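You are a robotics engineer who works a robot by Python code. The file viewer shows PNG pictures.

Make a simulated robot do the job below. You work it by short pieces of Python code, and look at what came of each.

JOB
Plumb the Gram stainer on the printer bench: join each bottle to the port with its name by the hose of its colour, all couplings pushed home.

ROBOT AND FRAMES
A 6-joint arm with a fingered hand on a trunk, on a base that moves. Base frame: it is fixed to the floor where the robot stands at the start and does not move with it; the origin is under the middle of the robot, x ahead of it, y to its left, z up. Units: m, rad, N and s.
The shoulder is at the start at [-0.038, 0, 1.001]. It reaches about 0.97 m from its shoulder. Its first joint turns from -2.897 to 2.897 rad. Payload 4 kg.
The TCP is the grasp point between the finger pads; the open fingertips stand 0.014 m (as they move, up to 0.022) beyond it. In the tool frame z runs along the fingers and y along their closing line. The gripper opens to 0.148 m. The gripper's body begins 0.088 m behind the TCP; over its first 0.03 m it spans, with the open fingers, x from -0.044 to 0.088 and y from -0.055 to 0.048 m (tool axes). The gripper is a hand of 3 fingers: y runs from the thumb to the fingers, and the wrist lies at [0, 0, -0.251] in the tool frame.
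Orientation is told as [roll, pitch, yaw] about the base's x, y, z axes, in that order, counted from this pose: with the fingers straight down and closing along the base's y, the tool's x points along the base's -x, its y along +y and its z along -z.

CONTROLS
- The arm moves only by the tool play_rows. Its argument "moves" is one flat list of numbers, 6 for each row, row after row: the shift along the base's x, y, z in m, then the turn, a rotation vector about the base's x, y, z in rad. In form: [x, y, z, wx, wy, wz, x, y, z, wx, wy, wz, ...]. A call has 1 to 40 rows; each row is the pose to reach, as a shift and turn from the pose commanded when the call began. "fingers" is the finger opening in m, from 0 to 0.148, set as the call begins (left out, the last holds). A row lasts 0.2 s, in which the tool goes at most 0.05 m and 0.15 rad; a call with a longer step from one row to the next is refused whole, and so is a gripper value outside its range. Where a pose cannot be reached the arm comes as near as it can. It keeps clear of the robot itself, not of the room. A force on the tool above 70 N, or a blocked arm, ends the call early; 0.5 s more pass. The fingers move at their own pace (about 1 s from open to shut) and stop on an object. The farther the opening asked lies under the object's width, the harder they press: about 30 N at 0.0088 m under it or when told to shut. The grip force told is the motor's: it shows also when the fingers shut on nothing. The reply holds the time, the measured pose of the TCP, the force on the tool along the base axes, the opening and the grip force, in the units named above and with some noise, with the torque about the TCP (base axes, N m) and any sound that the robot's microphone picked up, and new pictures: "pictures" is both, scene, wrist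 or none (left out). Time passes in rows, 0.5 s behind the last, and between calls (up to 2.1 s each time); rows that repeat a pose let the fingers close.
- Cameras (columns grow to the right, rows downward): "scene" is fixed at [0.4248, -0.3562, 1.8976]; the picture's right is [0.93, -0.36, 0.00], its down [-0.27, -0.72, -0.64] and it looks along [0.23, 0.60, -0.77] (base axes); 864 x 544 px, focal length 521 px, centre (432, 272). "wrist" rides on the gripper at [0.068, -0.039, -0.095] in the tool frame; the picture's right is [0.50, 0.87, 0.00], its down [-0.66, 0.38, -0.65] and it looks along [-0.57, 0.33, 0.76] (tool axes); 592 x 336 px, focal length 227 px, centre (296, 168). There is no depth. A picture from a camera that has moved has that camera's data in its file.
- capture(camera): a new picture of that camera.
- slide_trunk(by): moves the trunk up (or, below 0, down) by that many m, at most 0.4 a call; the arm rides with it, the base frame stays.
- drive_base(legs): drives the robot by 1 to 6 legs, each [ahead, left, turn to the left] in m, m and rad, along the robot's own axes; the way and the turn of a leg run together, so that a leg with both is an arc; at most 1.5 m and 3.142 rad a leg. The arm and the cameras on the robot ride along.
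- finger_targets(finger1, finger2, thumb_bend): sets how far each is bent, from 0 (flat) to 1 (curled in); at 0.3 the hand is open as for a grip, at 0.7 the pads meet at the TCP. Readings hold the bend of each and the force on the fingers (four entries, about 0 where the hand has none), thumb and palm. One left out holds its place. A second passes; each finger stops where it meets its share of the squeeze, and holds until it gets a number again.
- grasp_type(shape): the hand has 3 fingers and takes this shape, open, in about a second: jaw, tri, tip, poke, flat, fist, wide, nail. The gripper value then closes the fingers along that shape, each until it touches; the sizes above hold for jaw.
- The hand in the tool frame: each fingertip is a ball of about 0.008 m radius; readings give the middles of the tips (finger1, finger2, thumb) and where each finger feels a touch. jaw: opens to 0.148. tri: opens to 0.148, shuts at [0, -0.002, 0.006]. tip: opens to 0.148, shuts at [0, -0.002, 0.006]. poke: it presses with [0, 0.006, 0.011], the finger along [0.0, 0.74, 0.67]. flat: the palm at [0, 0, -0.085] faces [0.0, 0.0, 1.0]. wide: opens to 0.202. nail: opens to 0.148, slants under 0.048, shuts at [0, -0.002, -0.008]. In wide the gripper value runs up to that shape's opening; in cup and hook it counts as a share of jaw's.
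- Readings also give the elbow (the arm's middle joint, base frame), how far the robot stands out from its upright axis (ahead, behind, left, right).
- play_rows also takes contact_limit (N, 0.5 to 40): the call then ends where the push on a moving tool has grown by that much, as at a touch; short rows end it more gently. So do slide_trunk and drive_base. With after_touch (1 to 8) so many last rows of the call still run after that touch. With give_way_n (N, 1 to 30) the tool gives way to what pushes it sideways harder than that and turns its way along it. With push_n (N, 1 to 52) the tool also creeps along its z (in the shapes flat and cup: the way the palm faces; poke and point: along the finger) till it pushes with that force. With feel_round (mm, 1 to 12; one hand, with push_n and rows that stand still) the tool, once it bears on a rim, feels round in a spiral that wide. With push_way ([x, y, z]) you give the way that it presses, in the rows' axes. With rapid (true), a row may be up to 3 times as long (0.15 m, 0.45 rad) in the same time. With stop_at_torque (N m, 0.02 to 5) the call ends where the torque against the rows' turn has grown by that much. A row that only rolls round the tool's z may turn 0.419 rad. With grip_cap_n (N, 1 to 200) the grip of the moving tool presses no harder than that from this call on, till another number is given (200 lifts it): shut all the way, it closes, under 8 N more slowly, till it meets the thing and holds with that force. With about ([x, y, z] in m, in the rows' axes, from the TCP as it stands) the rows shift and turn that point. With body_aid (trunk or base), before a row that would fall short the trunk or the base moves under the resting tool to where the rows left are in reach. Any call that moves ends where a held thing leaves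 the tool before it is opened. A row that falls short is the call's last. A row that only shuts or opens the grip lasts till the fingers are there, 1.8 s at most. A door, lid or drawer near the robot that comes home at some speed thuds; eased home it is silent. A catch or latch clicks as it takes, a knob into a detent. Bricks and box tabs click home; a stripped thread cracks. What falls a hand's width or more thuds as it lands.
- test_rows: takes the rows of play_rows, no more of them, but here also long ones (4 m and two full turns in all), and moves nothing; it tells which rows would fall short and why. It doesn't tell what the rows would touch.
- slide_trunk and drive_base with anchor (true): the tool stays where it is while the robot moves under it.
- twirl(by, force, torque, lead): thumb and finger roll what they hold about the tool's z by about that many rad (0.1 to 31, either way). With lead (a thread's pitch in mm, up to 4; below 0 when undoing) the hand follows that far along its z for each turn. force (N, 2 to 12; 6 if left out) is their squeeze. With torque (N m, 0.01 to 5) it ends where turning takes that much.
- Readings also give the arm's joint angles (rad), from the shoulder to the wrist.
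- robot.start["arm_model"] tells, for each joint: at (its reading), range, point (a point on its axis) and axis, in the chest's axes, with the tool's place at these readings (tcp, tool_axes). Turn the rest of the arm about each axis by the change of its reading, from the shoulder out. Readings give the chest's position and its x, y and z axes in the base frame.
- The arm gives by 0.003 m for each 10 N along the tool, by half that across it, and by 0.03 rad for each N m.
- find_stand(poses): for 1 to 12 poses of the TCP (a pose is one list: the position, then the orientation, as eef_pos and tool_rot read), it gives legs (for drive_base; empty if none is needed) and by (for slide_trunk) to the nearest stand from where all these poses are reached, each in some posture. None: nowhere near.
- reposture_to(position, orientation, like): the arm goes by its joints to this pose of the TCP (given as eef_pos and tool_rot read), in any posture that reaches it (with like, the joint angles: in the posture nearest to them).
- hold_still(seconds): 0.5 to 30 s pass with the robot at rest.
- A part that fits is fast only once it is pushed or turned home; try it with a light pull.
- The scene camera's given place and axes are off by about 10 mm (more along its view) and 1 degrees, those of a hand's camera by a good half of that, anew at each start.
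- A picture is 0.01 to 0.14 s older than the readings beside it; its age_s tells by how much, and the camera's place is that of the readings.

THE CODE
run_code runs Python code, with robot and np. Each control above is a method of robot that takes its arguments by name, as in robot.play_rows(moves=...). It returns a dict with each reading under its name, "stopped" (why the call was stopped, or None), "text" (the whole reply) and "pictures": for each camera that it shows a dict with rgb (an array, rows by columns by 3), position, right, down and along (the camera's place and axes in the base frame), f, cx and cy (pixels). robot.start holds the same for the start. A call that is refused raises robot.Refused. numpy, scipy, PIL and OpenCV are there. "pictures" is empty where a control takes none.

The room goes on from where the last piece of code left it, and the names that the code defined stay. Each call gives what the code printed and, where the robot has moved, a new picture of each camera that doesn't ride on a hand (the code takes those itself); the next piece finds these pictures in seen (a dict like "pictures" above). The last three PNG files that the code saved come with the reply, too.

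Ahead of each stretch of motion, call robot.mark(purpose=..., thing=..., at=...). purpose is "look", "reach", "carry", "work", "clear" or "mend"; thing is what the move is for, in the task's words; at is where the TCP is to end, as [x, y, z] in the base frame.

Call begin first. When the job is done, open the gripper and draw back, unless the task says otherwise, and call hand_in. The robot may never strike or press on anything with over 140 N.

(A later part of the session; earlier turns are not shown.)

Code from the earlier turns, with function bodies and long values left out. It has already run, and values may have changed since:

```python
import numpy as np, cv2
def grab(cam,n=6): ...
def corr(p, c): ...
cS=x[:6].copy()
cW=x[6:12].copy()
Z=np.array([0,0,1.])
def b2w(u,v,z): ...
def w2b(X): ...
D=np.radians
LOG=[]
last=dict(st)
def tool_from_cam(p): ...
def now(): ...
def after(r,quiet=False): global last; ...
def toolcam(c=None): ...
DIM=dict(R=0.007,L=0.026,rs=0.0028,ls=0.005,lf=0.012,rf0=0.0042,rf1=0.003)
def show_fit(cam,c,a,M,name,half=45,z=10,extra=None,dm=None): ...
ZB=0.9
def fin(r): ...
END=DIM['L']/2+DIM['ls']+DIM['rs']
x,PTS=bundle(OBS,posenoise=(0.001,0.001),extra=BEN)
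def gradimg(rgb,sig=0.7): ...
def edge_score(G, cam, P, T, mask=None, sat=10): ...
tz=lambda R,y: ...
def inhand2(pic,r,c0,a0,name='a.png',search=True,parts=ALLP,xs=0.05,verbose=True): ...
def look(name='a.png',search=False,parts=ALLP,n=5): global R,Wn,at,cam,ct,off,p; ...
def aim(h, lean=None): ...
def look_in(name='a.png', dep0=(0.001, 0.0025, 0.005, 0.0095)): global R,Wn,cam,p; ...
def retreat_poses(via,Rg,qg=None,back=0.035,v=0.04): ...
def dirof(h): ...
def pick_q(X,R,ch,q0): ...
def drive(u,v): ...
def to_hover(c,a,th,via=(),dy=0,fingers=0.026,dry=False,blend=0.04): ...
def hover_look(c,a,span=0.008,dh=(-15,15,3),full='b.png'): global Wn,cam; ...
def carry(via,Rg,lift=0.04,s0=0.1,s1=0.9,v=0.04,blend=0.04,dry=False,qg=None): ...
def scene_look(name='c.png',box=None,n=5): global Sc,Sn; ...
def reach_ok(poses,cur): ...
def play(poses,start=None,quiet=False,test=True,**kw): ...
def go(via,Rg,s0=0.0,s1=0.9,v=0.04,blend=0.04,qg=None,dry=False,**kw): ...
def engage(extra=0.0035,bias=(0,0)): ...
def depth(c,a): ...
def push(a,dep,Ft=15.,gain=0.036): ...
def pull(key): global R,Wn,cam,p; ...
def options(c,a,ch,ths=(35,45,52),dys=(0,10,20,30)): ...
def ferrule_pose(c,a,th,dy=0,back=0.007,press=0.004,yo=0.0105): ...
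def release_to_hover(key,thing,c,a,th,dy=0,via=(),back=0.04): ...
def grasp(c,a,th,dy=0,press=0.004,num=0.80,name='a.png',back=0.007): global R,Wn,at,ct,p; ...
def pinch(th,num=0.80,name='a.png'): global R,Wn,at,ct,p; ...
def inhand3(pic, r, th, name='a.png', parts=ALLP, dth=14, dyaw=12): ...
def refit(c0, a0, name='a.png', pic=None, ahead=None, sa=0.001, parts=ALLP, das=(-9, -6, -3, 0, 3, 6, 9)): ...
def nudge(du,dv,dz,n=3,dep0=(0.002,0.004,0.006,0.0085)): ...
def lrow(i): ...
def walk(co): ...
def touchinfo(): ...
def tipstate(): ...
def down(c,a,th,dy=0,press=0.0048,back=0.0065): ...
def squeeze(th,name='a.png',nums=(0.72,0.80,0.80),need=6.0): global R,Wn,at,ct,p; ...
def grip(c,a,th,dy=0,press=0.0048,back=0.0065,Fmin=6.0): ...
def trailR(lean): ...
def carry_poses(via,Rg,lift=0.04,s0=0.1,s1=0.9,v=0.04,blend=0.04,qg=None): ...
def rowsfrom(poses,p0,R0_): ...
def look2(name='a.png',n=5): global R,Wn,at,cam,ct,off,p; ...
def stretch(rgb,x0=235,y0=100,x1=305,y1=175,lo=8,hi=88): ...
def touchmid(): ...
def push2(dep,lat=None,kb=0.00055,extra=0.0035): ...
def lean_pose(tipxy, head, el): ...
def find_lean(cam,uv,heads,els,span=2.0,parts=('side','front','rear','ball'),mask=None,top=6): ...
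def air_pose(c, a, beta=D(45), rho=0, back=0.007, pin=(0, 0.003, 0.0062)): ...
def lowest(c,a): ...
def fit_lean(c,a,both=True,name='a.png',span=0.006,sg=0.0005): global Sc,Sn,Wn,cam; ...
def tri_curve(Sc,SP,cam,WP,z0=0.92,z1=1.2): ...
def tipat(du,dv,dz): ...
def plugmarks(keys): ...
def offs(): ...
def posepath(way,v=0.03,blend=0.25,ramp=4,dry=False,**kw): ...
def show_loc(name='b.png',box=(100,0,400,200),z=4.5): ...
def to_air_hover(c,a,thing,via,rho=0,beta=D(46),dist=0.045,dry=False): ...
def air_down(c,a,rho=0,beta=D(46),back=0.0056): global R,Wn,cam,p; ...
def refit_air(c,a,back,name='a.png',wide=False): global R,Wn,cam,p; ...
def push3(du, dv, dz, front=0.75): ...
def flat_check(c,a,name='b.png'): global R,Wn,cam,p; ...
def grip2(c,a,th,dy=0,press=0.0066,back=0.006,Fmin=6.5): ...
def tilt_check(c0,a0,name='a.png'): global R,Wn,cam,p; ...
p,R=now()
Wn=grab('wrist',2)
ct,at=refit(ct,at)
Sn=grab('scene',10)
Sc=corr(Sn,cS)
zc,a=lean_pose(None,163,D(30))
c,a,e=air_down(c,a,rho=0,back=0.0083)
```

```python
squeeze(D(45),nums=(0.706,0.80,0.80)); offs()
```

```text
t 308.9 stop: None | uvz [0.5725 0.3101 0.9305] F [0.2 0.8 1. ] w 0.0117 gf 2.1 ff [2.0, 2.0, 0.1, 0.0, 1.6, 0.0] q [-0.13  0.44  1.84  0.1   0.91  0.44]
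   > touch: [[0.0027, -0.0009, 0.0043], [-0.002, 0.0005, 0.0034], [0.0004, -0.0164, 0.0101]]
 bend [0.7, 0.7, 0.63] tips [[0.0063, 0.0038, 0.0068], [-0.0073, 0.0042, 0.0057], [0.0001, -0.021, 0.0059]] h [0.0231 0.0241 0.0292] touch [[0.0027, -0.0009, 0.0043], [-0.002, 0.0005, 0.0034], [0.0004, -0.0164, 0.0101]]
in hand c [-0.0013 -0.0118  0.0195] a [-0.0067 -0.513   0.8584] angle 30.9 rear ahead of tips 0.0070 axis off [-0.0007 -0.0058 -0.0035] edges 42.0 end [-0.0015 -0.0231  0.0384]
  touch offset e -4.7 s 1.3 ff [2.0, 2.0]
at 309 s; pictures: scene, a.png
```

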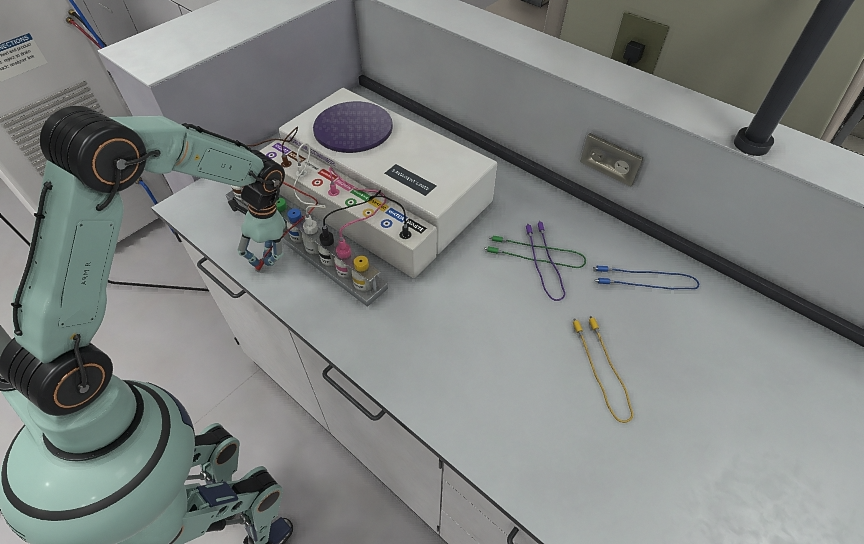

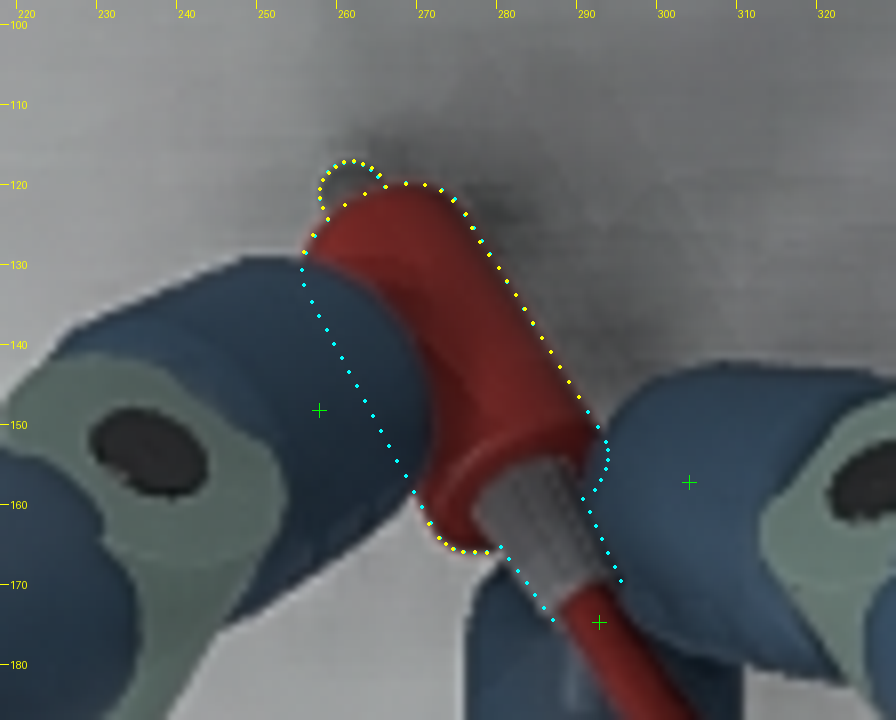

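```python
print(cW)
print(DIM)
cw=p+R@ct; aw=R@at
print('now',w2b(cw),w2b(aw),'gap',lowest(cw,aw),'end',w2b(cw+END*aw))
print('before',w2b(c),w2b(a),'gap',lowest(c,a),'end',w2b(c+END*a))
cam_=corr(Wn,cW); tc_=toolcam()
print(R.T@(cam_['position']-p), tc_['position'], R.T@cam_['along'], tc_['along'])
```

```text
[ 0.0029 -0.0042  0.0006 -0.0006 -0.0088  0.0074]
{'R': 0.0068, 'L': 0.025, 'rs': 0.0025, 'ls': 0.007, 'lf': 0.011, 'rf0': np.float64(0.0036302332792319276), 'rf1': np.float64(0.0026163608747538356)}
now [0.5574 0.3145 0.914 ] [-0.6389  0.2392 -0.7311] gap -0.0027073949990019525 end [0.5433 0.3198 0.898 ]
before [0.56   0.3155 0.9118] [-0.7874  0.3181 -0.528 ] gap -0.0009975596169749749 end [0.5426 0.3225 0.9002]
[ 0.0719 -0.0381 -0.0918] [ 0.0719 -0.0381 -0.0918] [-0.5714  0.3197  0.7558] [-0.5714  0.3197  0.7558]
at 309 s; pictures: none, as the robot has not moved
```

```python
robot.mark(purpose='mend',thing='free red coupling: pinch its ferrule anew',at=p.tolist())
r=after(robot.finger_targets(finger1=0.63,finger2=0.63));fin(r)
c,a,e=refit_air(c,a,0.0083,wide=True);print('gap',lowest(c,a),w2b(c),w2b(c+END*a))
```

```text
t 310.2 stop: None | uvz [0.5726 0.3102 0.9302] F [-0.2  0.5 -0.2] w 0.0221 gf 0.1 ff [0.1, 0.0, 0.0, 0.0, 0.1, 0.1] q [-0.14  0.44  1.84  0.1   0.91  0.44]
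 bend [0.63, 0.63, 0.63] tips [[0.0177, 0.0114, 0.0065], [-0.0185, 0.0106, 0.0048], [-0.0006, -0.0221, 0.0063]] h [0.0215 0.0233 0.0287] touch None
head 160.3 el 34.4 ferrule error in tool (mm) [-0.4 -2.6 -1. ] [-0.0195 -0.6885  0.7249]
gap -0.000608810772325611 [0.5583 0.3148 0.9129] [0.5412 0.3209 0.9005]
at 310 s; pictures: scene, a.png
```

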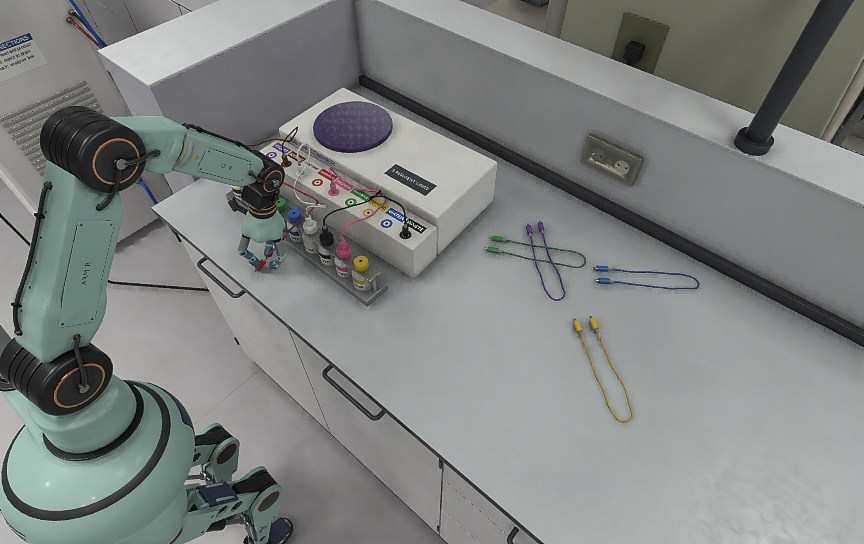

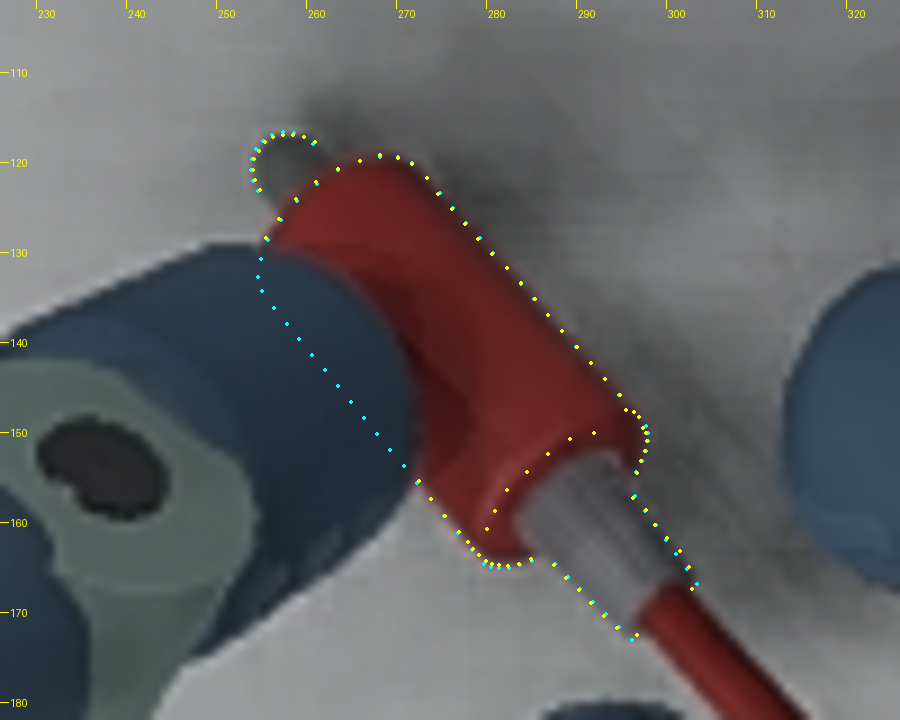

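```python
d=R@np.array([0,-3.25,-1.95])*1e-3
r=after(robot.play_rows(moves=np.ravel([np.r_[d*s,0,0,0] for s in (0.6,1)]).tolist()));fin(r)
c,a,e=refit_air(c,a,0.0083);print('gap',lowest(c,a),w2b(c),w2b(c+END*a))
```

```text
t 311.0 stop: None | uvz [0.5705 0.3105 0.9335] F [ 0.3  0.4 -0.8] w 0.0221 gf 0.1 ff [0.0, 0.0, 0.1, 0.1, 0.0, 0.1] q [-0.14  0.43  1.85  0.1   0.91  0.44]
 bend [0.63, 0.63, 0.63] tips [[0.0177, 0.0114, 0.0065], [-0.0183, 0.0111, 0.006], [-0.0006, -0.0221, 0.0063]] h [0.0248 0.0254 0.032 ] touch None
head 160.8 el 34.9 ferrule error in tool (mm) [-0.7  0.3  1.2] [-0.0267 -0.6815  0.7313]
gap -0.00040827426547582896 [0.5584 0.3139 0.9133] [0.5414 0.3198 0.9007]
at 311 s; pictures: scene, a.png
```

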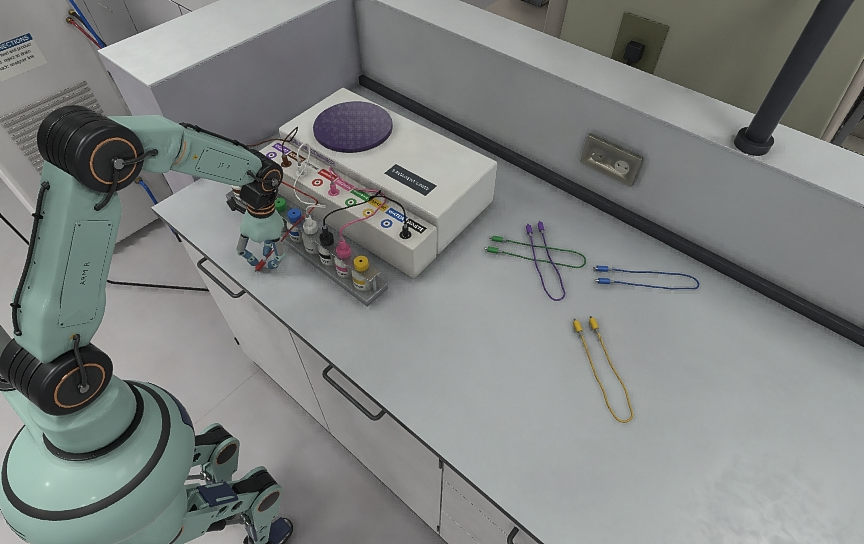

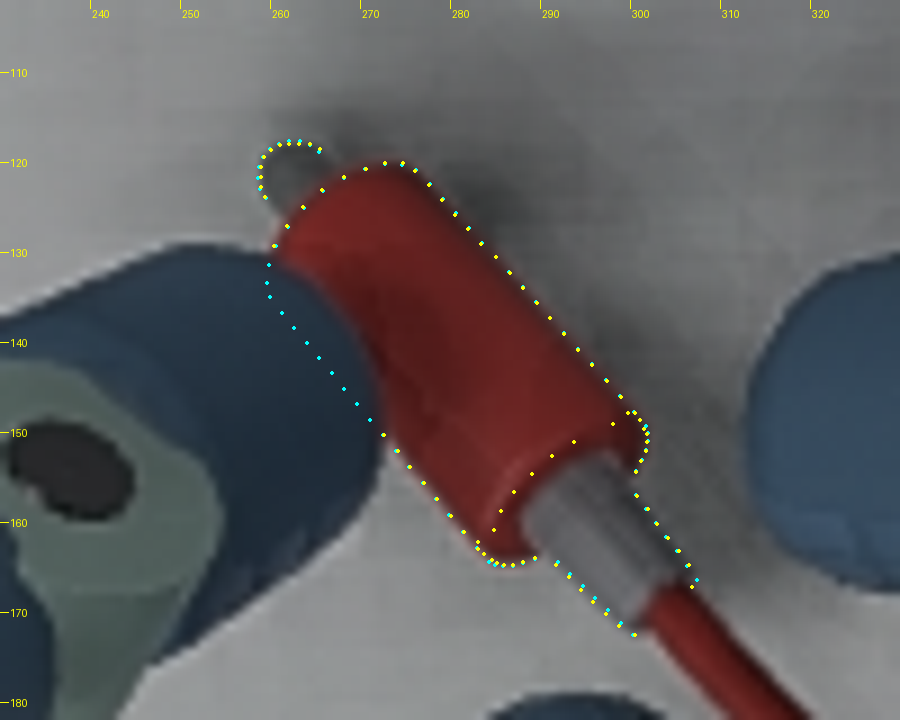

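```python
r=after(robot.finger_targets(finger1=0.686,finger2=0.686));fin(r);offs()
Wn=grab('wrist',4);p,R=now();ct,at=inhand3(Wn,last,D(43),name='a.png')
```

```text
t 311.8 stop: None | uvz [0.5705 0.3104 0.9335] F [ 0.2  0.2 -0.7] w 0.0144 gf 0.1 ff [0.2, 0.1, 0.1, 0.0, 0.0, 0.0] q [-0.14  0.43  1.85  0.1   0.91  0.44]
 bend [0.68, 0.68, 0.63] tips [[0.0092, 0.0067, 0.0058], [-0.0112, 0.0055, 0.0056], [-0.0006, -0.0221, 0.0063]] h [0.0264 0.0269 0.032 ] touch None
in hand c [-0.002  -0.009   0.0218] a [-0.0103 -0.6255  0.7802] angle 38.7 rear ahead of tips 0.0095 axis off [-0.0008 -0.0013 -0.0011] edges 48.0 end [-0.0022 -0.0227  0.039 ]
at 312 s; pictures: scene, a.png
```

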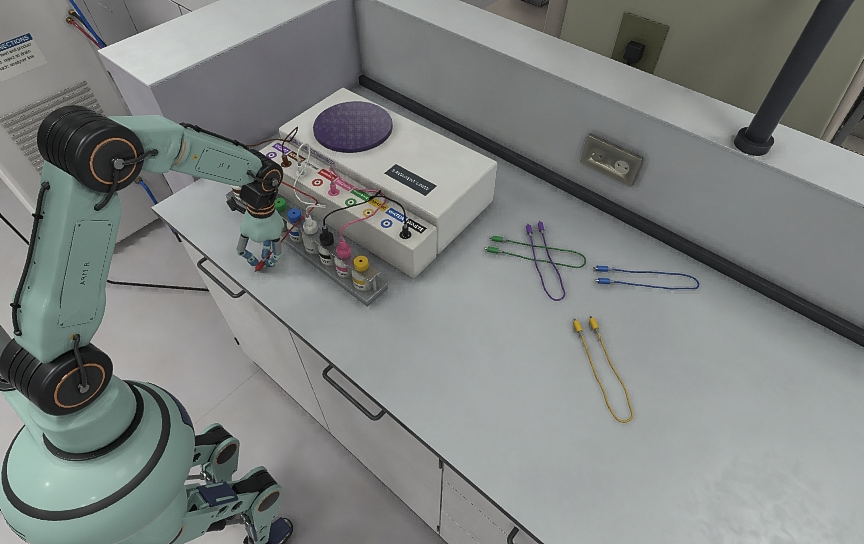

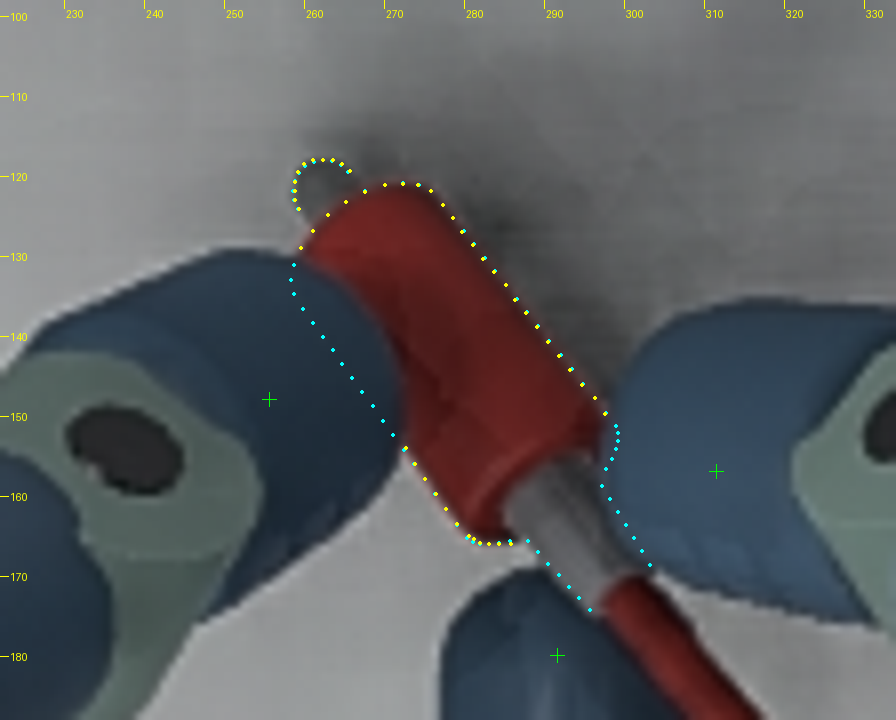

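```python
prev=None
for i,(r_,w_) in enumerate(LOG):
    b=r_.get('bend')
    if b is None: continue
    pp,RR=tool_from_cam(w_);T=np.array(r_['fingertips']);h=((T@RR.T+pp)[:2,2]-ZB).mean()
    if b[0]>0.66 and prev is not None and (prev[0]<0.66 or prev[1]<3) and 0.012<h<0.06:
        tc=[t for t in (r_.get('touch') or [None])[:2] if t is not None];s=''
        if len(tc)==2:
            d=(np.array(tc)-T[:2]).mean(0);s='e %.1f s %.1f'%((d[1]+d[2])*707,(d[2]-d[1])*707)
        print(i,r_['clock'],'uvz',w2b(pp),'h %.4f'%h,'tilt %.0f'%np.degrees(np.arccos(-RR[2,2])),'bend',b,'ff',r_['finger forces'][:2],r_['finger forces'][4],'x',T[:2,0],s)
    prev=(b[0],0 if prev is None or b[0]<0.66 else prev[1]+1)
```

```text
6 16.1 uvz [ 0.5554 -0.3891  0.9188] h 0.0132 tilt 58 bend [0.68, 0.68, 0.7] ff [2.1, 3.5] 0.0 x [ 0.0107 -0.01  ] e 3.0 s -0.5
49 88.9 uvz [ 0.703  -0.2929  0.9166] h 0.0132 tilt 45 bend [0.71, 0.7, 0.63] ff [7.0, 7.2] 0.0 x [ 0.0083 -0.0086] e 1.6 s -0.2
60 113.3 uvz [0.5717 0.1192 0.9168] h 0.0122 tilt 48 bend [0.7, 0.71, 0.63] ff [3.1, 2.3] 0.0 x [ 0.0103 -0.0055] e 1.9 s 1.4
63 118.2 uvz [0.5776 0.1232 0.9165] h 0.0125 tilt 43 bend [0.7, 0.71, 0.63] ff [3.0, 2.8] 0.1 x [ 0.0081 -0.0075] e 3.1 s 2.0
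89 174.2 uvz [0.5699 0.3412 0.929 ] h 0.0237 tilt 19 bend [0.7, 0.7, 0.63] ff [9.5, 8.5] 0.4 x [ 0.0085 -0.008 ] e -1.3 s 1.1
116 240.1 uvz [0.5654 0.5403 0.9269] h 0.0215 tilt 17 bend [0.7, 0.71, 0.63] ff [10.1, 9.1] 1.9 x [ 0.0079 -0.0063] e -2.8 s 0.6
119 243.0 uvz [0.5638 0.5415 0.9282] h 0.0214 tilt 17 bend [0.7, 0.7, 0.63] ff [12.7, 12.0] 0.1 x [ 0.0078 -0.0075] e -1.4 s 0.7
153 308.9 uvz [0.5725 0.3101 0.9305] h 0.0235 tilt 12 bend [0.7, 0.7, 0.63] ff [2.0, 2.0] 1.6 x [ 0.0063 -0.0073] e -4.7 s 1.3
156 311.8 uvz [0.5705 0.3104 0.9335] h 0.0267 tilt 12 bend [0.68, 0.68, 0.63] ff [0.2, 0.1] 0.0 x [ 0.0092 -0.0112]
at 312 s; pictures: none, as the robot has not moved
```

```python
d=R@np.array([0,-1.9,-1.7])*1e-3
r=after(robot.play_rows(moves=np.ravel([np.r_[d*s,0,0,0] for s in (0.0,0.6,1)]).tolist(),fingers=0.026));fin(r)
c,a,e=refit_air(c,a,0.0083,wide=True);print('gap',lowest(c,a),w2b(c),w2b(c+END*a))
```

```text
t 312.7 stop: None | uvz [0.5694 0.3117 0.9356] F [-0.1 -0.3 -0.8] w 0.0248 gf 0.2 ff [0.0, 0.0, 0.0, 0.0, 0.0, 0.0] q [-0.14  0.42  1.85  0.1   0.92  0.44]
 bend [0.63, 0.63, 0.63] tips [[0.0177, 0.0111, 0.006], [-0.0179, 0.0102, 0.0057], [-0.0006, -0.0221, 0.0063]] h [0.0274 0.0279 0.034 ] touch None
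head 159.7 el 34.3 ferrule error in tool (mm) [-1.3  2.2  3.6] [-0.012  -0.6902  0.7236]
gap -0.000711329062259394 [0.5584 0.3143 0.9128] [0.5414 0.3206 0.9004]
at 313 s; pictures: scene, a.png
```

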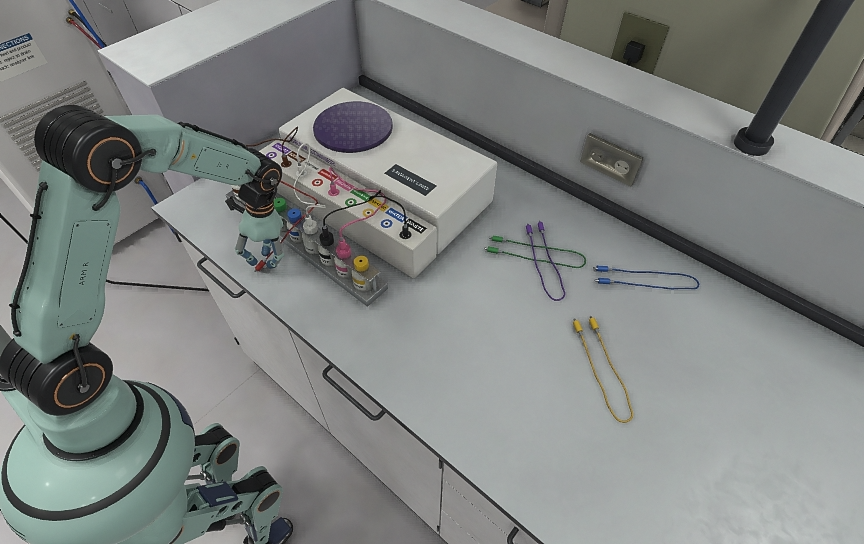

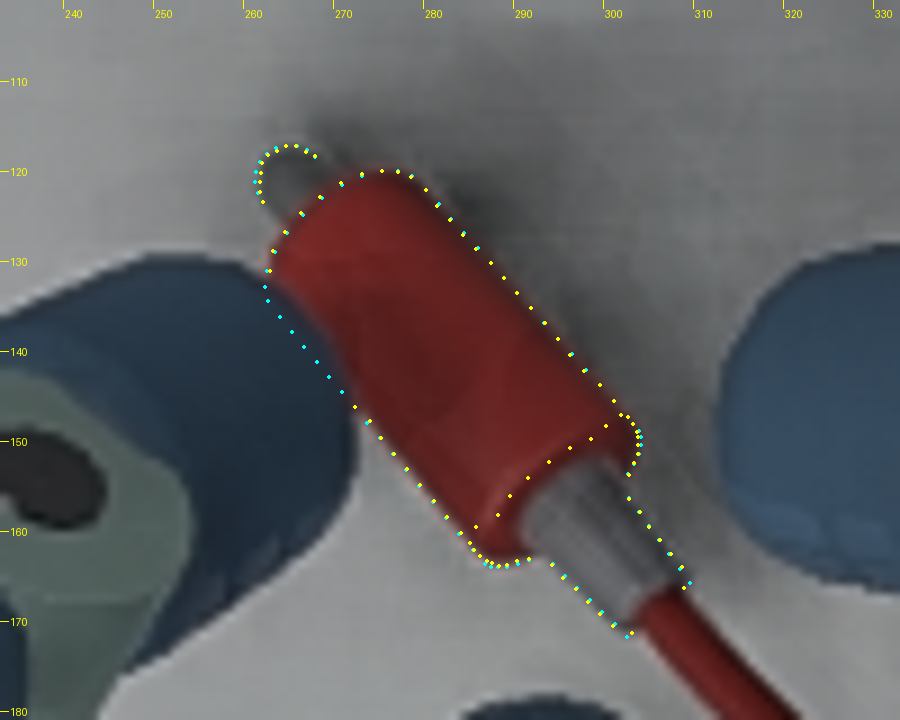

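```python
r=after(robot.finger_targets(finger1=0.686,finger2=0.686));fin(r);offs()
Wn=grab('wrist',4);p,R=now();ct,at=inhand3(Wn,last,D(43),name='a.png')
```

```text
t 313.6 stop: None | uvz [0.5694 0.3117 0.9354] F [ 0.3 -0.4 -1.1] w 0.0146 gf 0.1 ff [0.2, 0.1, 0.0, 0.0, 0.1, 0.0] q [-0.14  0.42  1.85  0.1   0.92  0.44]
 bend [0.67, 0.68, 0.63] tips [[0.0113, 0.0052, 0.0052], [-0.0105, 0.0055, 0.0063], [-0.0006, -0.0221, 0.0063]] h [0.0292 0.0281 0.0339] touch None
in hand c [-0.0012 -0.0071  0.0233] a [-0.0449 -0.6407  0.7665] angle 39.9 rear ahead of tips 0.0090 axis off [-0.0006  0.0014  0.0011] edges 47.8 end [-0.0021 -0.0212  0.0402]
at 314 s; pictures: scene, a.png
```

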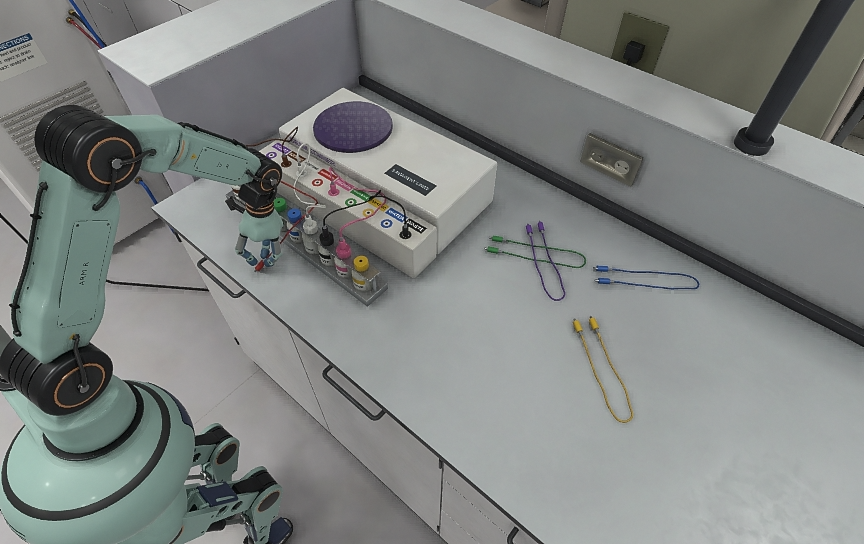

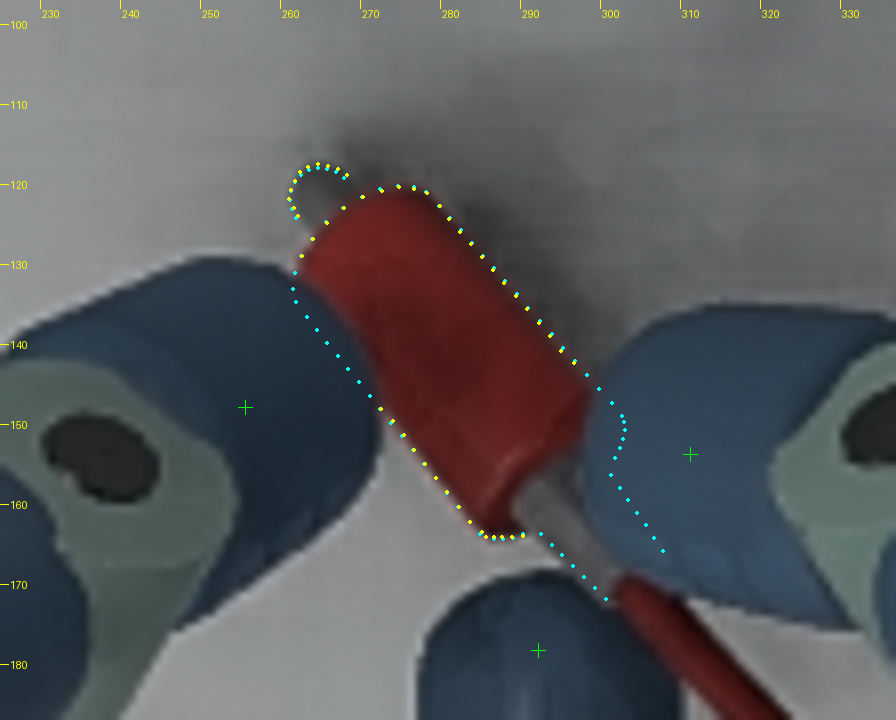

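```python
def squeeze(th,name='a.png',nums=(0.72,0.80,0.80),need=6.0,hmax=0.012):
    global ct,at,Wn,p,R
    for k,num in enumerate(nums):
        r=after(robot.finger_targets(finger1=num,finger2=num));fin(r);x,h,f=tipstate()
        if f>=need or (k==0 and h>hmax): break
    Wn=grab('wrist',4);p,R=now();ct,at=inhand3(Wn,last,th,name=name)
squeeze(D(40),nums=(0.80,)); offs()
```

```text
t 314.5 stop: None | uvz [0.5693 0.3116 0.9354] F [-0.7  0.7 -0.5] w 0.0068 gf 10.3 ff [9.8, 10.8, 0.0, 0.1, 0.0, 0.0] q [-0.14  0.42  1.85  0.1   0.92  0.44]
   > touch: [[0.0028, -0.0012, 0.0039], [-0.0027, -0.0021, 0.004], -]
 bend [0.71, 0.71, 0.63] tips [[0.007, -0.001, 0.0031], [-0.0079, -0.0007, 0.0029], [-0.0002, -0.0219, 0.0062]] h [0.0326 0.0327 0.0339] touch [[0.0028, -0.0012, 0.0039], [-0.0027, -0.0021, 0.004], None]
in hand c [-0.0015 -0.014   0.0204] a [-0.027  -0.6477  0.7615] angle 40.4 rear ahead of tips 0.0092 axis off [-0.0004  0.0009  0.0008] edges 41.0 end [-0.0021 -0.0282  0.0371]
  touch offset e 0.1 s 1.2 ff [9.8, 10.8]
at 315 s; pictures: scene, a.png
```

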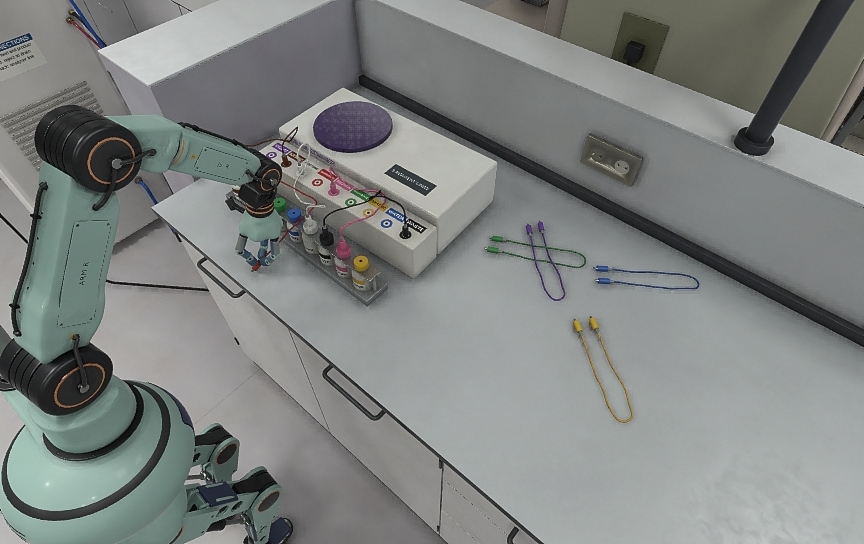

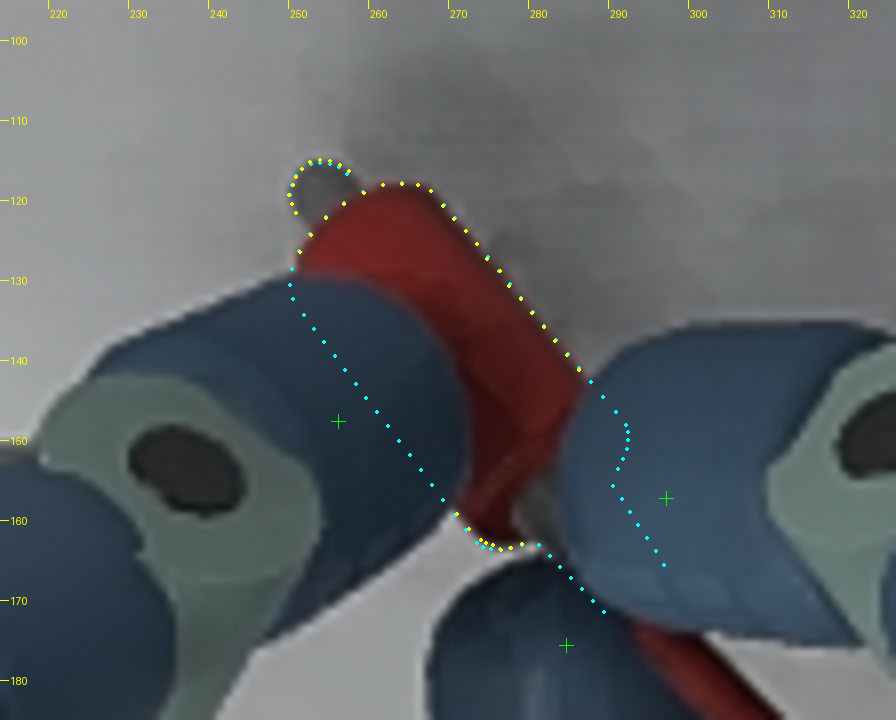

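```python
def showlog(i0,i1):
    for i in range(i0,i1):
        r_,w_=LOG[i];b=r_.get('bend');pp,RR=tool_from_cam(w_);T=np.array(r_['fingertips']);tc=[t for t in (r_.get('touch') or [None])[:2] if t is not None];s=''
        if len(tc)==2:
            d=(np.array(tc)-T[:2]).mean(0);s='e %.1f s %.1f'%((d[1]+d[2])*707,(d[2]-d[1])*707)
        print(i,r_['clock'],w2b(pp).round(3),'bend',b[:2],'ff',r_['finger forces'][:2],'gap %.1f'%((T[0,0]-T[1,0])*1e3),'yz',(T[:2,1:].mean(0)*1e3).round(1),s,'Fz',r_['force'][2],'SNAP' if 'snap' in r_['text'] else '')
showlog(86,98);print();showlog(114,152)
```

```text
86 168.5 [0.677 0.253 1.037] bend [0.7, 0.71] ff [7.3, 6.8] gap 17.0 yz [-0.2  3.3] e 0.2 s 1.0 Fz -5.1 
87 171.8 [0.566 0.332 0.977] bend [0.63, 0.63] ff [0.1, 0.0] gap 38.4 yz [10.6  6.2]  Fz -0.4 
88 173.0 [0.568 0.341 0.928] bend [0.63, 0.63] ff [0.0, 0.0] gap 38.4 yz [10.6  6.2]  Fz 0.2 
89 174.2 [0.57  0.341 0.929] bend [0.7, 0.7] ff [9.5, 8.5] gap 16.5 yz [1.6 5.3] e -1.3 s 1.1 Fz -1.6 
90 178.0 [0.779 0.39  1.077] bend [0.7, 0.7] ff [8.3, 8.0] gap 15.6 yz [3.7 5.2] e -2.2 s 0.4 Fz 0.3 
91 179.7 [0.778 0.379 1.063] bend [0.7, 0.7] ff [8.2, 7.8] gap 15.6 yz [3.7 5.2] e -2.3 s 0.0 Fz -0.6 
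92 180.7 [0.779 0.393 1.062] bend [0.7, 0.7] ff [8.3, 7.9] gap 15.6 yz [3.7 5.2] e -1.7 s 0.5 Fz -0.7 
93 181.6 [0.776 0.392 1.058] bend [0.7, 0.7] ff [9.1, 8.7] gap 16.3 yz [5.4 5.2] e -2.8 s 0.6 Fz 3.6 
94 182.7 [0.773 0.39  1.054] bend [0.69, 0.7] ff [10.0, 9.2] gap 16.0 yz [6.6 5.2] e -1.6 s 1.1 Fz 8.1 
95 183.6 [0.774 0.391 1.048] bend [0.69, 0.69] ff [10.8, 9.6] gap 14.7 yz [8.4 5.2] e -2.5 s 0.7 Fz 13.8 SNAP
96 184.9 [0.775 0.392 1.051] bend [0.7, 0.7] ff [8.4, 7.6] gap 14.0 yz [5. 5.] e -2.2 s 0.9 Fz -1.5 
97 191.4 [ 0.729 -0.051  0.952] bend [0.63, 0.63] ff [0.0, 0.0] gap 35.3 yz [10.5  6.4]  Fz -0.1 

114 237.4 [0.578 0.533 0.975] bend [0.63, 0.63] ff [0.0, 0.0] gap 35.2 yz [10.7  5.8]  Fz -0.9 
115 238.9 [0.564 0.541 0.927] bend [0.63, 0.63] ff [0.0, 0.0] gap 35.2 yz [10.7  5.8]  Fz -0.9 
116 240.1 [0.565 0.54  0.927] bend [0.7, 0.71] ff [10.1, 9.1] gap 14.2 yz [1.5 5.2] e -2.8 s 0.6 Fz -0.1 
117 241.3 [0.566 0.54  0.926] bend [0.63, 0.64] ff [0.1, 0.0] gap 33.2 yz [9.9 5.9]  Fz 0.0 
118 241.8 [0.564 0.542 0.928] bend [0.64, 0.64] ff [0.0, 0.0] gap 31.8 yz [9.8 6. ]  Fz 0.0 
119 243.0 [0.564 0.541 0.928] bend [0.7, 0.7] ff [12.7, 12.0] gap 15.3 yz [2.4 6.4] e -1.4 s 0.7 Fz -0.2 
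120 244.2 [0.572 0.537 0.985] bend [0.69, 0.69] ff [13.0, 12.2] gap 16.1 yz [4.9 5.8] e -1.2 s 1.8 Fz -0.3 
121 245.4 [0.572 0.537 0.985] bend [0.68, 0.68] ff [2.2, 2.1] gap 18.4 yz [4.9 6.9] e -0.2 s 0.9 Fz 0.2 
122 246.4 [0.572 0.537 0.985] bend [0.7, 0.7] ff [7.0, 6.9] gap 16.3 yz [3.  5.2] e -0.4 s 1.3 Fz -1.4 
123 249.6 [0.776 0.446 1.079] bend [0.7, 0.7] ff [7.1, 6.9] gap 15.4 yz [2.9 5. ] e -0.4 s 1.1 Fz 0.3 
124 251.3 [0.774 0.449 1.058] bend [0.69, 0.7] ff [9.0, 8.5] gap 16.5 yz [3.6 6. ] e -1.0 s -0.6 Fz 5.2 
125 253.0 [0.769 0.448 1.049] bend [0.68, 0.68] ff [10.7, 9.9] gap 16.9 yz [7.6 6.2] e -0.2 s -0.3 Fz 15.2 SNAP
126 253.9 [0.772 0.448 1.052] bend [0.69, 0.7] ff [7.6, 6.5] gap 16.5 yz [3.  5.5] e -0.8 s 0.8 Fz -2.8 
127 260.3 [ 0.644 -0.119  0.954] bend [0.63, 0.63] ff [0.0, 0.0] gap 36.7 yz [10.6  6. ]  Fz 0.1 
128 261.8 [ 0.67  -0.104  0.917] bend [0.65, 0.64] ff [4.0, 4.0] gap 35.2 yz [7.5 5.2] e 8.1 s 3.0 Fz 7.5 
129 263.9 [ 0.673 -0.103  0.916] bend [0.64, 0.64] ff [9.9, 9.9] gap 34.9 yz [9.  4.9] e 7.7 s 4.2 Fz 19.5 
130 264.6 [ 0.674 -0.103  0.918] bend [0.63, 0.64] ff [9.1, 9.9] gap 33.9 yz [10.6  5. ] e 9.1 s 4.8 Fz 19.0 
131 265.6 [ 0.673 -0.102  0.914] bend [0.69, 0.69] ff [5.4, 4.4] gap 21.0 yz [1.6 6.4] e 8.9 s 4.7 Fz 8.4 
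132 266.6 [ 0.675 -0.102  0.912] bend [0.71, 0.71] ff [3.7, 4.5] gap 16.3 yz [-0.4  4.9] e 1.3 s 1.9 Fz 3.6 
133 267.5 [ 0.675 -0.102  0.912] bend [0.71, 0.71] ff [4.0, 4.6] gap 14.7 yz [0.4 4.2] e 0.5 s 3.4 Fz 4.7 
134 268.8 [ 0.675 -0.103  0.915] bend [0.65, 0.66] ff [6.8, 5.0] gap 33.4 yz [5.1 6. ] e 7.6 s 4.5 Fz 12.3 
135 270.0 [ 0.682 -0.097  0.919] bend [0.65, 0.65] ff [0.0, 0.0] gap 32.0 yz [8.2 6. ]  Fz -0.3 
136 271.0 [ 0.68  -0.1    0.917] bend [0.66, 0.66] ff [3.7, 3.9] gap 29.6 yz [7.3 6.2] e 8.7 s 4.5 Fz 7.7 
137 272.5 [ 0.679 -0.1    0.917] bend [0.67, 0.68] ff [3.3, 4.6] gap 20.3 yz [ 0.2 10.3] e 9.8 s 3.4 Fz 8.4 
138 274.2 [ 0.68  -0.099  0.915] bend [0.68, 0.7] ff [4.4, 0.3] gap 18.9 yz [1.2 7.2]  Fz 3.4 
139 275.2 [ 0.679 -0.098  0.913] bend [0.68, 0.73] ff [4.7, 5.5] gap 15.1 yz [0.6 4.2] e 4.1 s 4.1 Fz 1.6 
140 277.2 [ 0.714 -0.131  0.917] bend [0.68, 0.73] ff [4.1, 5.5] gap 15.1 yz [0.6 4.2] e 4.0 s 4.9 Fz -0.9 
141 278.6 [ 0.715 -0.136  0.928] bend [0.63, 0.63] ff [0.0, 0.0] gap 37.2 yz [11.   6.2]  Fz 0.1 
142 280.3 [ 0.715 -0.131  0.916] bend [0.64, 0.64] ff [3.7, 2.4] gap 35.9 yz [8.2 4.8] e 9.0 s 1.7 Fz 6.8 
143 281.6 [ 0.716 -0.129  0.916] bend [0.67, 0.67] ff [2.8, 3.1] gap 20.9 yz [4.2 7.8] e 9.5 s 4.2 Fz 5.8 
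144 282.6 [ 0.716 -0.128  0.914] bend [0.7, 0.69] ff [3.6, 3.8] gap 19.3 yz [1.8 6. ] e 2.3 s 1.1 Fz 0.5 
145 283.5 [ 0.716 -0.128  0.915] bend [0.71, 0.71] ff [6.1, 6.3] gap 16.6 yz [0.2 3.8] e 1.2 s 1.8 Fz 0.0 
146 289.0 [0.551 0.028 1.385] bend [0.71, 0.71] ff [6.0, 6.0] gap 16.6 yz [0.2 3.8] e 1.6 s 1.8 Fz 0.3 
147 298.4 [0.681 0.479 1.066] bend [0.71, 0.71] ff [5.7, 5.8] gap 16.6 yz [0.2 3.8] e 2.3 s 0.8 Fz 0.6 
148 299.8 [0.679 0.479 1.046] bend [0.71, 0.7] ff [6.6, 6.5] gap 15.8 yz [0.8 3.3] e 3.1 s 1.3 Fz 3.9 
149 301.6 [0.67  0.482 1.035] bend [0.7, 0.69] ff [11.8, 10.2] gap 14.6 yz [5.2 4.8] e 3.6 s 3.6 Fz 16.3 SNAP
150 302.8 [0.675 0.482 1.039] bend [0.72, 0.71] ff [5.7, 4.8] gap 15.0 yz [0.4 3.8] e 4.3 s 2.0 Fz -4.8 
151 306.3 [0.585 0.311 0.975] bend [0.63, 0.63] ff [0.1, 0.1] gap 37.4 yz [10.   5.6]  Fz -0.2
at 315 s; pictures: none, as the robot has not moved
```

```python
r=after(robot.finger_targets(finger1=0.712,finger2=0.712));fin(r);offs()
Wn=grab('wrist',4);p,R=now();ct,at=inhand3(Wn,last,D(40),name='a.png')
```

```text
t 315.4 stop: None | uvz [0.5694 0.3116 0.9356] F [0.7 0.4 0.7] w 0.0174 gf 8.9 ff [8.8, 8.8, 0.1, 0.0, 0.0, 0.0] q [-0.14  0.42  1.85  0.1   0.92  0.44]
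   > touch: [[0.003, 0.0101, 0.0101], [-0.0031, 0.011, 0.0103], -]
 bend [0.67, 0.66, 0.63] tips [[0.0078, 0.0098, 0.0082], [-0.0079, 0.01, 0.0088], [0.0003, -0.0219, 0.006]] h [0.0255 0.0249 0.0343] touch [[0.003, 0.0101, 0.0101], [-0.0031, 0.011, 0.0103], None]
  touch offset e 1.7 s 0.7 ff [8.8, 8.8]
in hand c [-0.0016 -0.0045  0.025 ] a [-0.0425 -0.7264  0.686 ] angle 46.6 rear ahead of tips 0.0093 axis off [-0.0006  0.0015  0.0015] edges 52.0 end [-0.0026 -0.0205  0.0401]
at 315 s; pictures: scene, a.png
```

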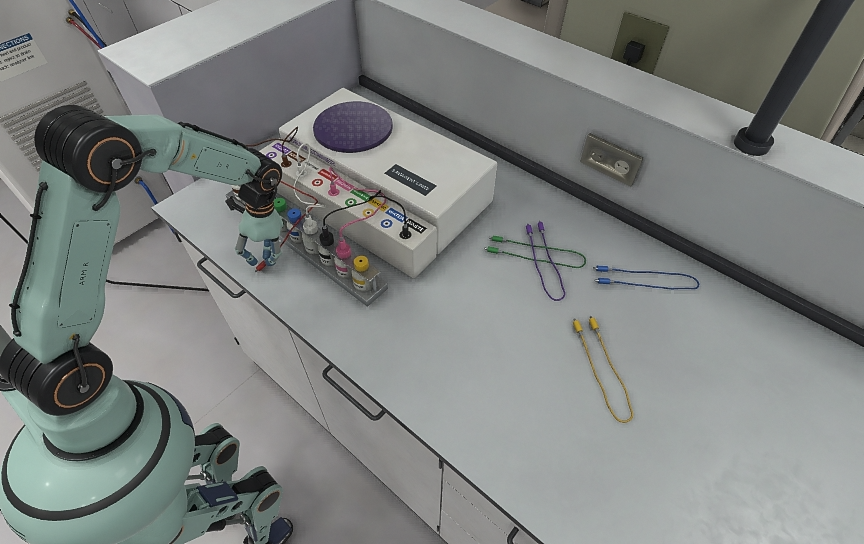

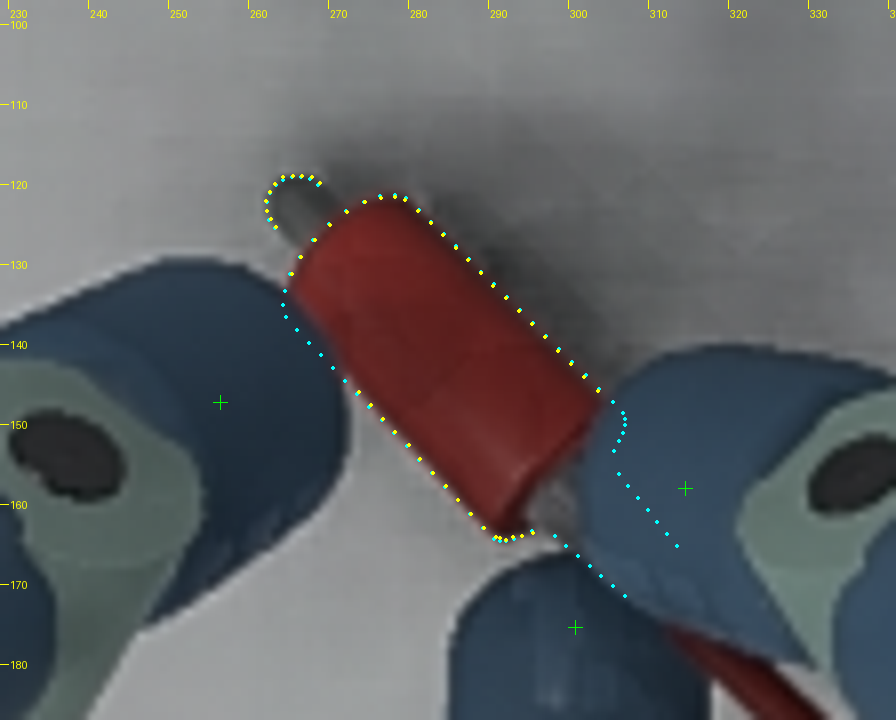

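```python
r0=robot.capture(camera='wrist');print([k for k in r0.keys()]);print(r0['text'][:900])
Wn=grab('wrist',4);p,R=now();ct,at=inhand3(Wn,last,D(45),name='a.png');print('gap',lowest(p+R@ct,R@at))
```

```text
['stopped', 'text', 'taken', 'pictures']
taken
in hand c [-0.0016 -0.0045  0.025 ] a [-0.0429 -0.7259  0.6865] angle 46.6 rear ahead of tips 0.0093 axis off [-0.0006  0.0015  0.0015] edges 52.0 end [-0.0026 -0.0205  0.0401]
gap -0.0005415435813399781
at 315 s; pictures: a.png
```

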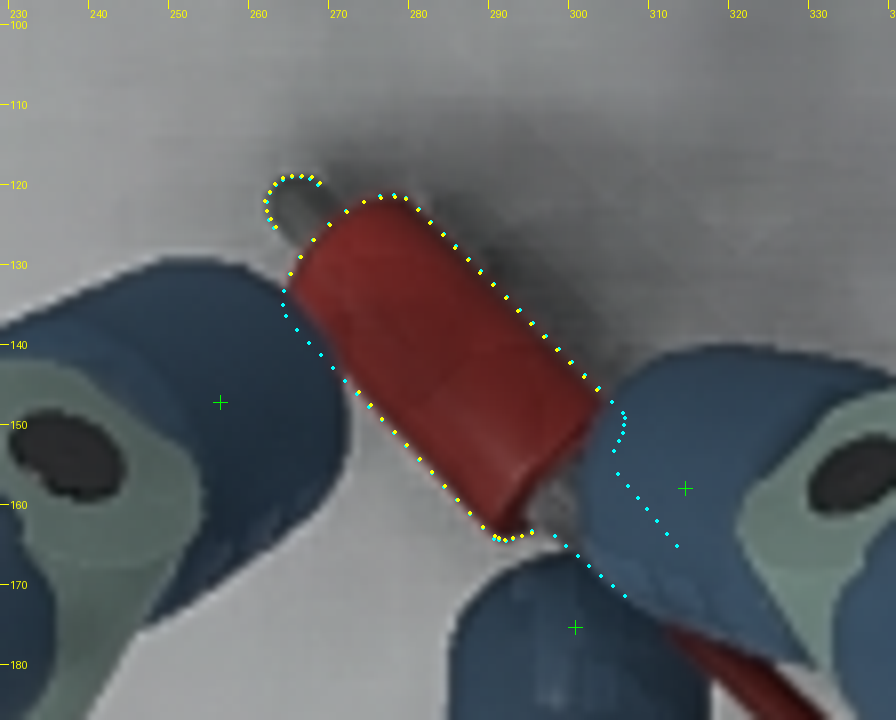

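```python
H=PTS['Pred'];print(w2b(H))
robot.mark(purpose='carry',thing='free red coupling to the port with its name',at=(H+0.05*Z).tolist())
r=after(robot.play_rows(moves=np.ravel([np.r_[b2w(0.1*s,0,s),0,0,0] for s in (0.005,0.014,0.022)]).tolist()));fin(r);offs()
Wn=grab('wrist',4);p,R=now();ct,at=inhand3(Wn,last,D(45),name='a.png')
```

```text
[0.7841 0.3331 1.0138]
t 316.5 stop: None | uvz [0.5725 0.3112 0.9576] F [-0.8 -0.6 -0.2] w 0.017 gf 9.0 ff [8.5, 8.6, 0.1, 0.0, 0.0, 0.0] q [-0.14  0.39  1.83  0.1   0.97  0.45]
   > touch: [[0.0033, 0.0109, 0.0099], [-0.003, 0.0107, 0.0104], -]
 bend [0.67, 0.67, 0.63] tips [[0.0078, 0.0089, 0.0081], [-0.0079, 0.01, 0.0088], [0.0003, -0.0219, 0.006]] h [0.0478 0.0469 0.0562] touch [[0.0033, 0.0109, 0.0099], [-0.003, 0.0107, 0.0104], None]
  touch offset e 2.2 s 0.2 ff [8.5, 8.6]
in hand c [-0.0012 -0.0023  0.027 ] a [-0.0288 -0.6251  0.78  ] angle 38.7 rear ahead of tips 0.0093 axis off [-0.0006  0.0019  0.0015] edges 58.0 end [-0.0019 -0.016   0.0441]
at 316 s; pictures: scene, a.png
```

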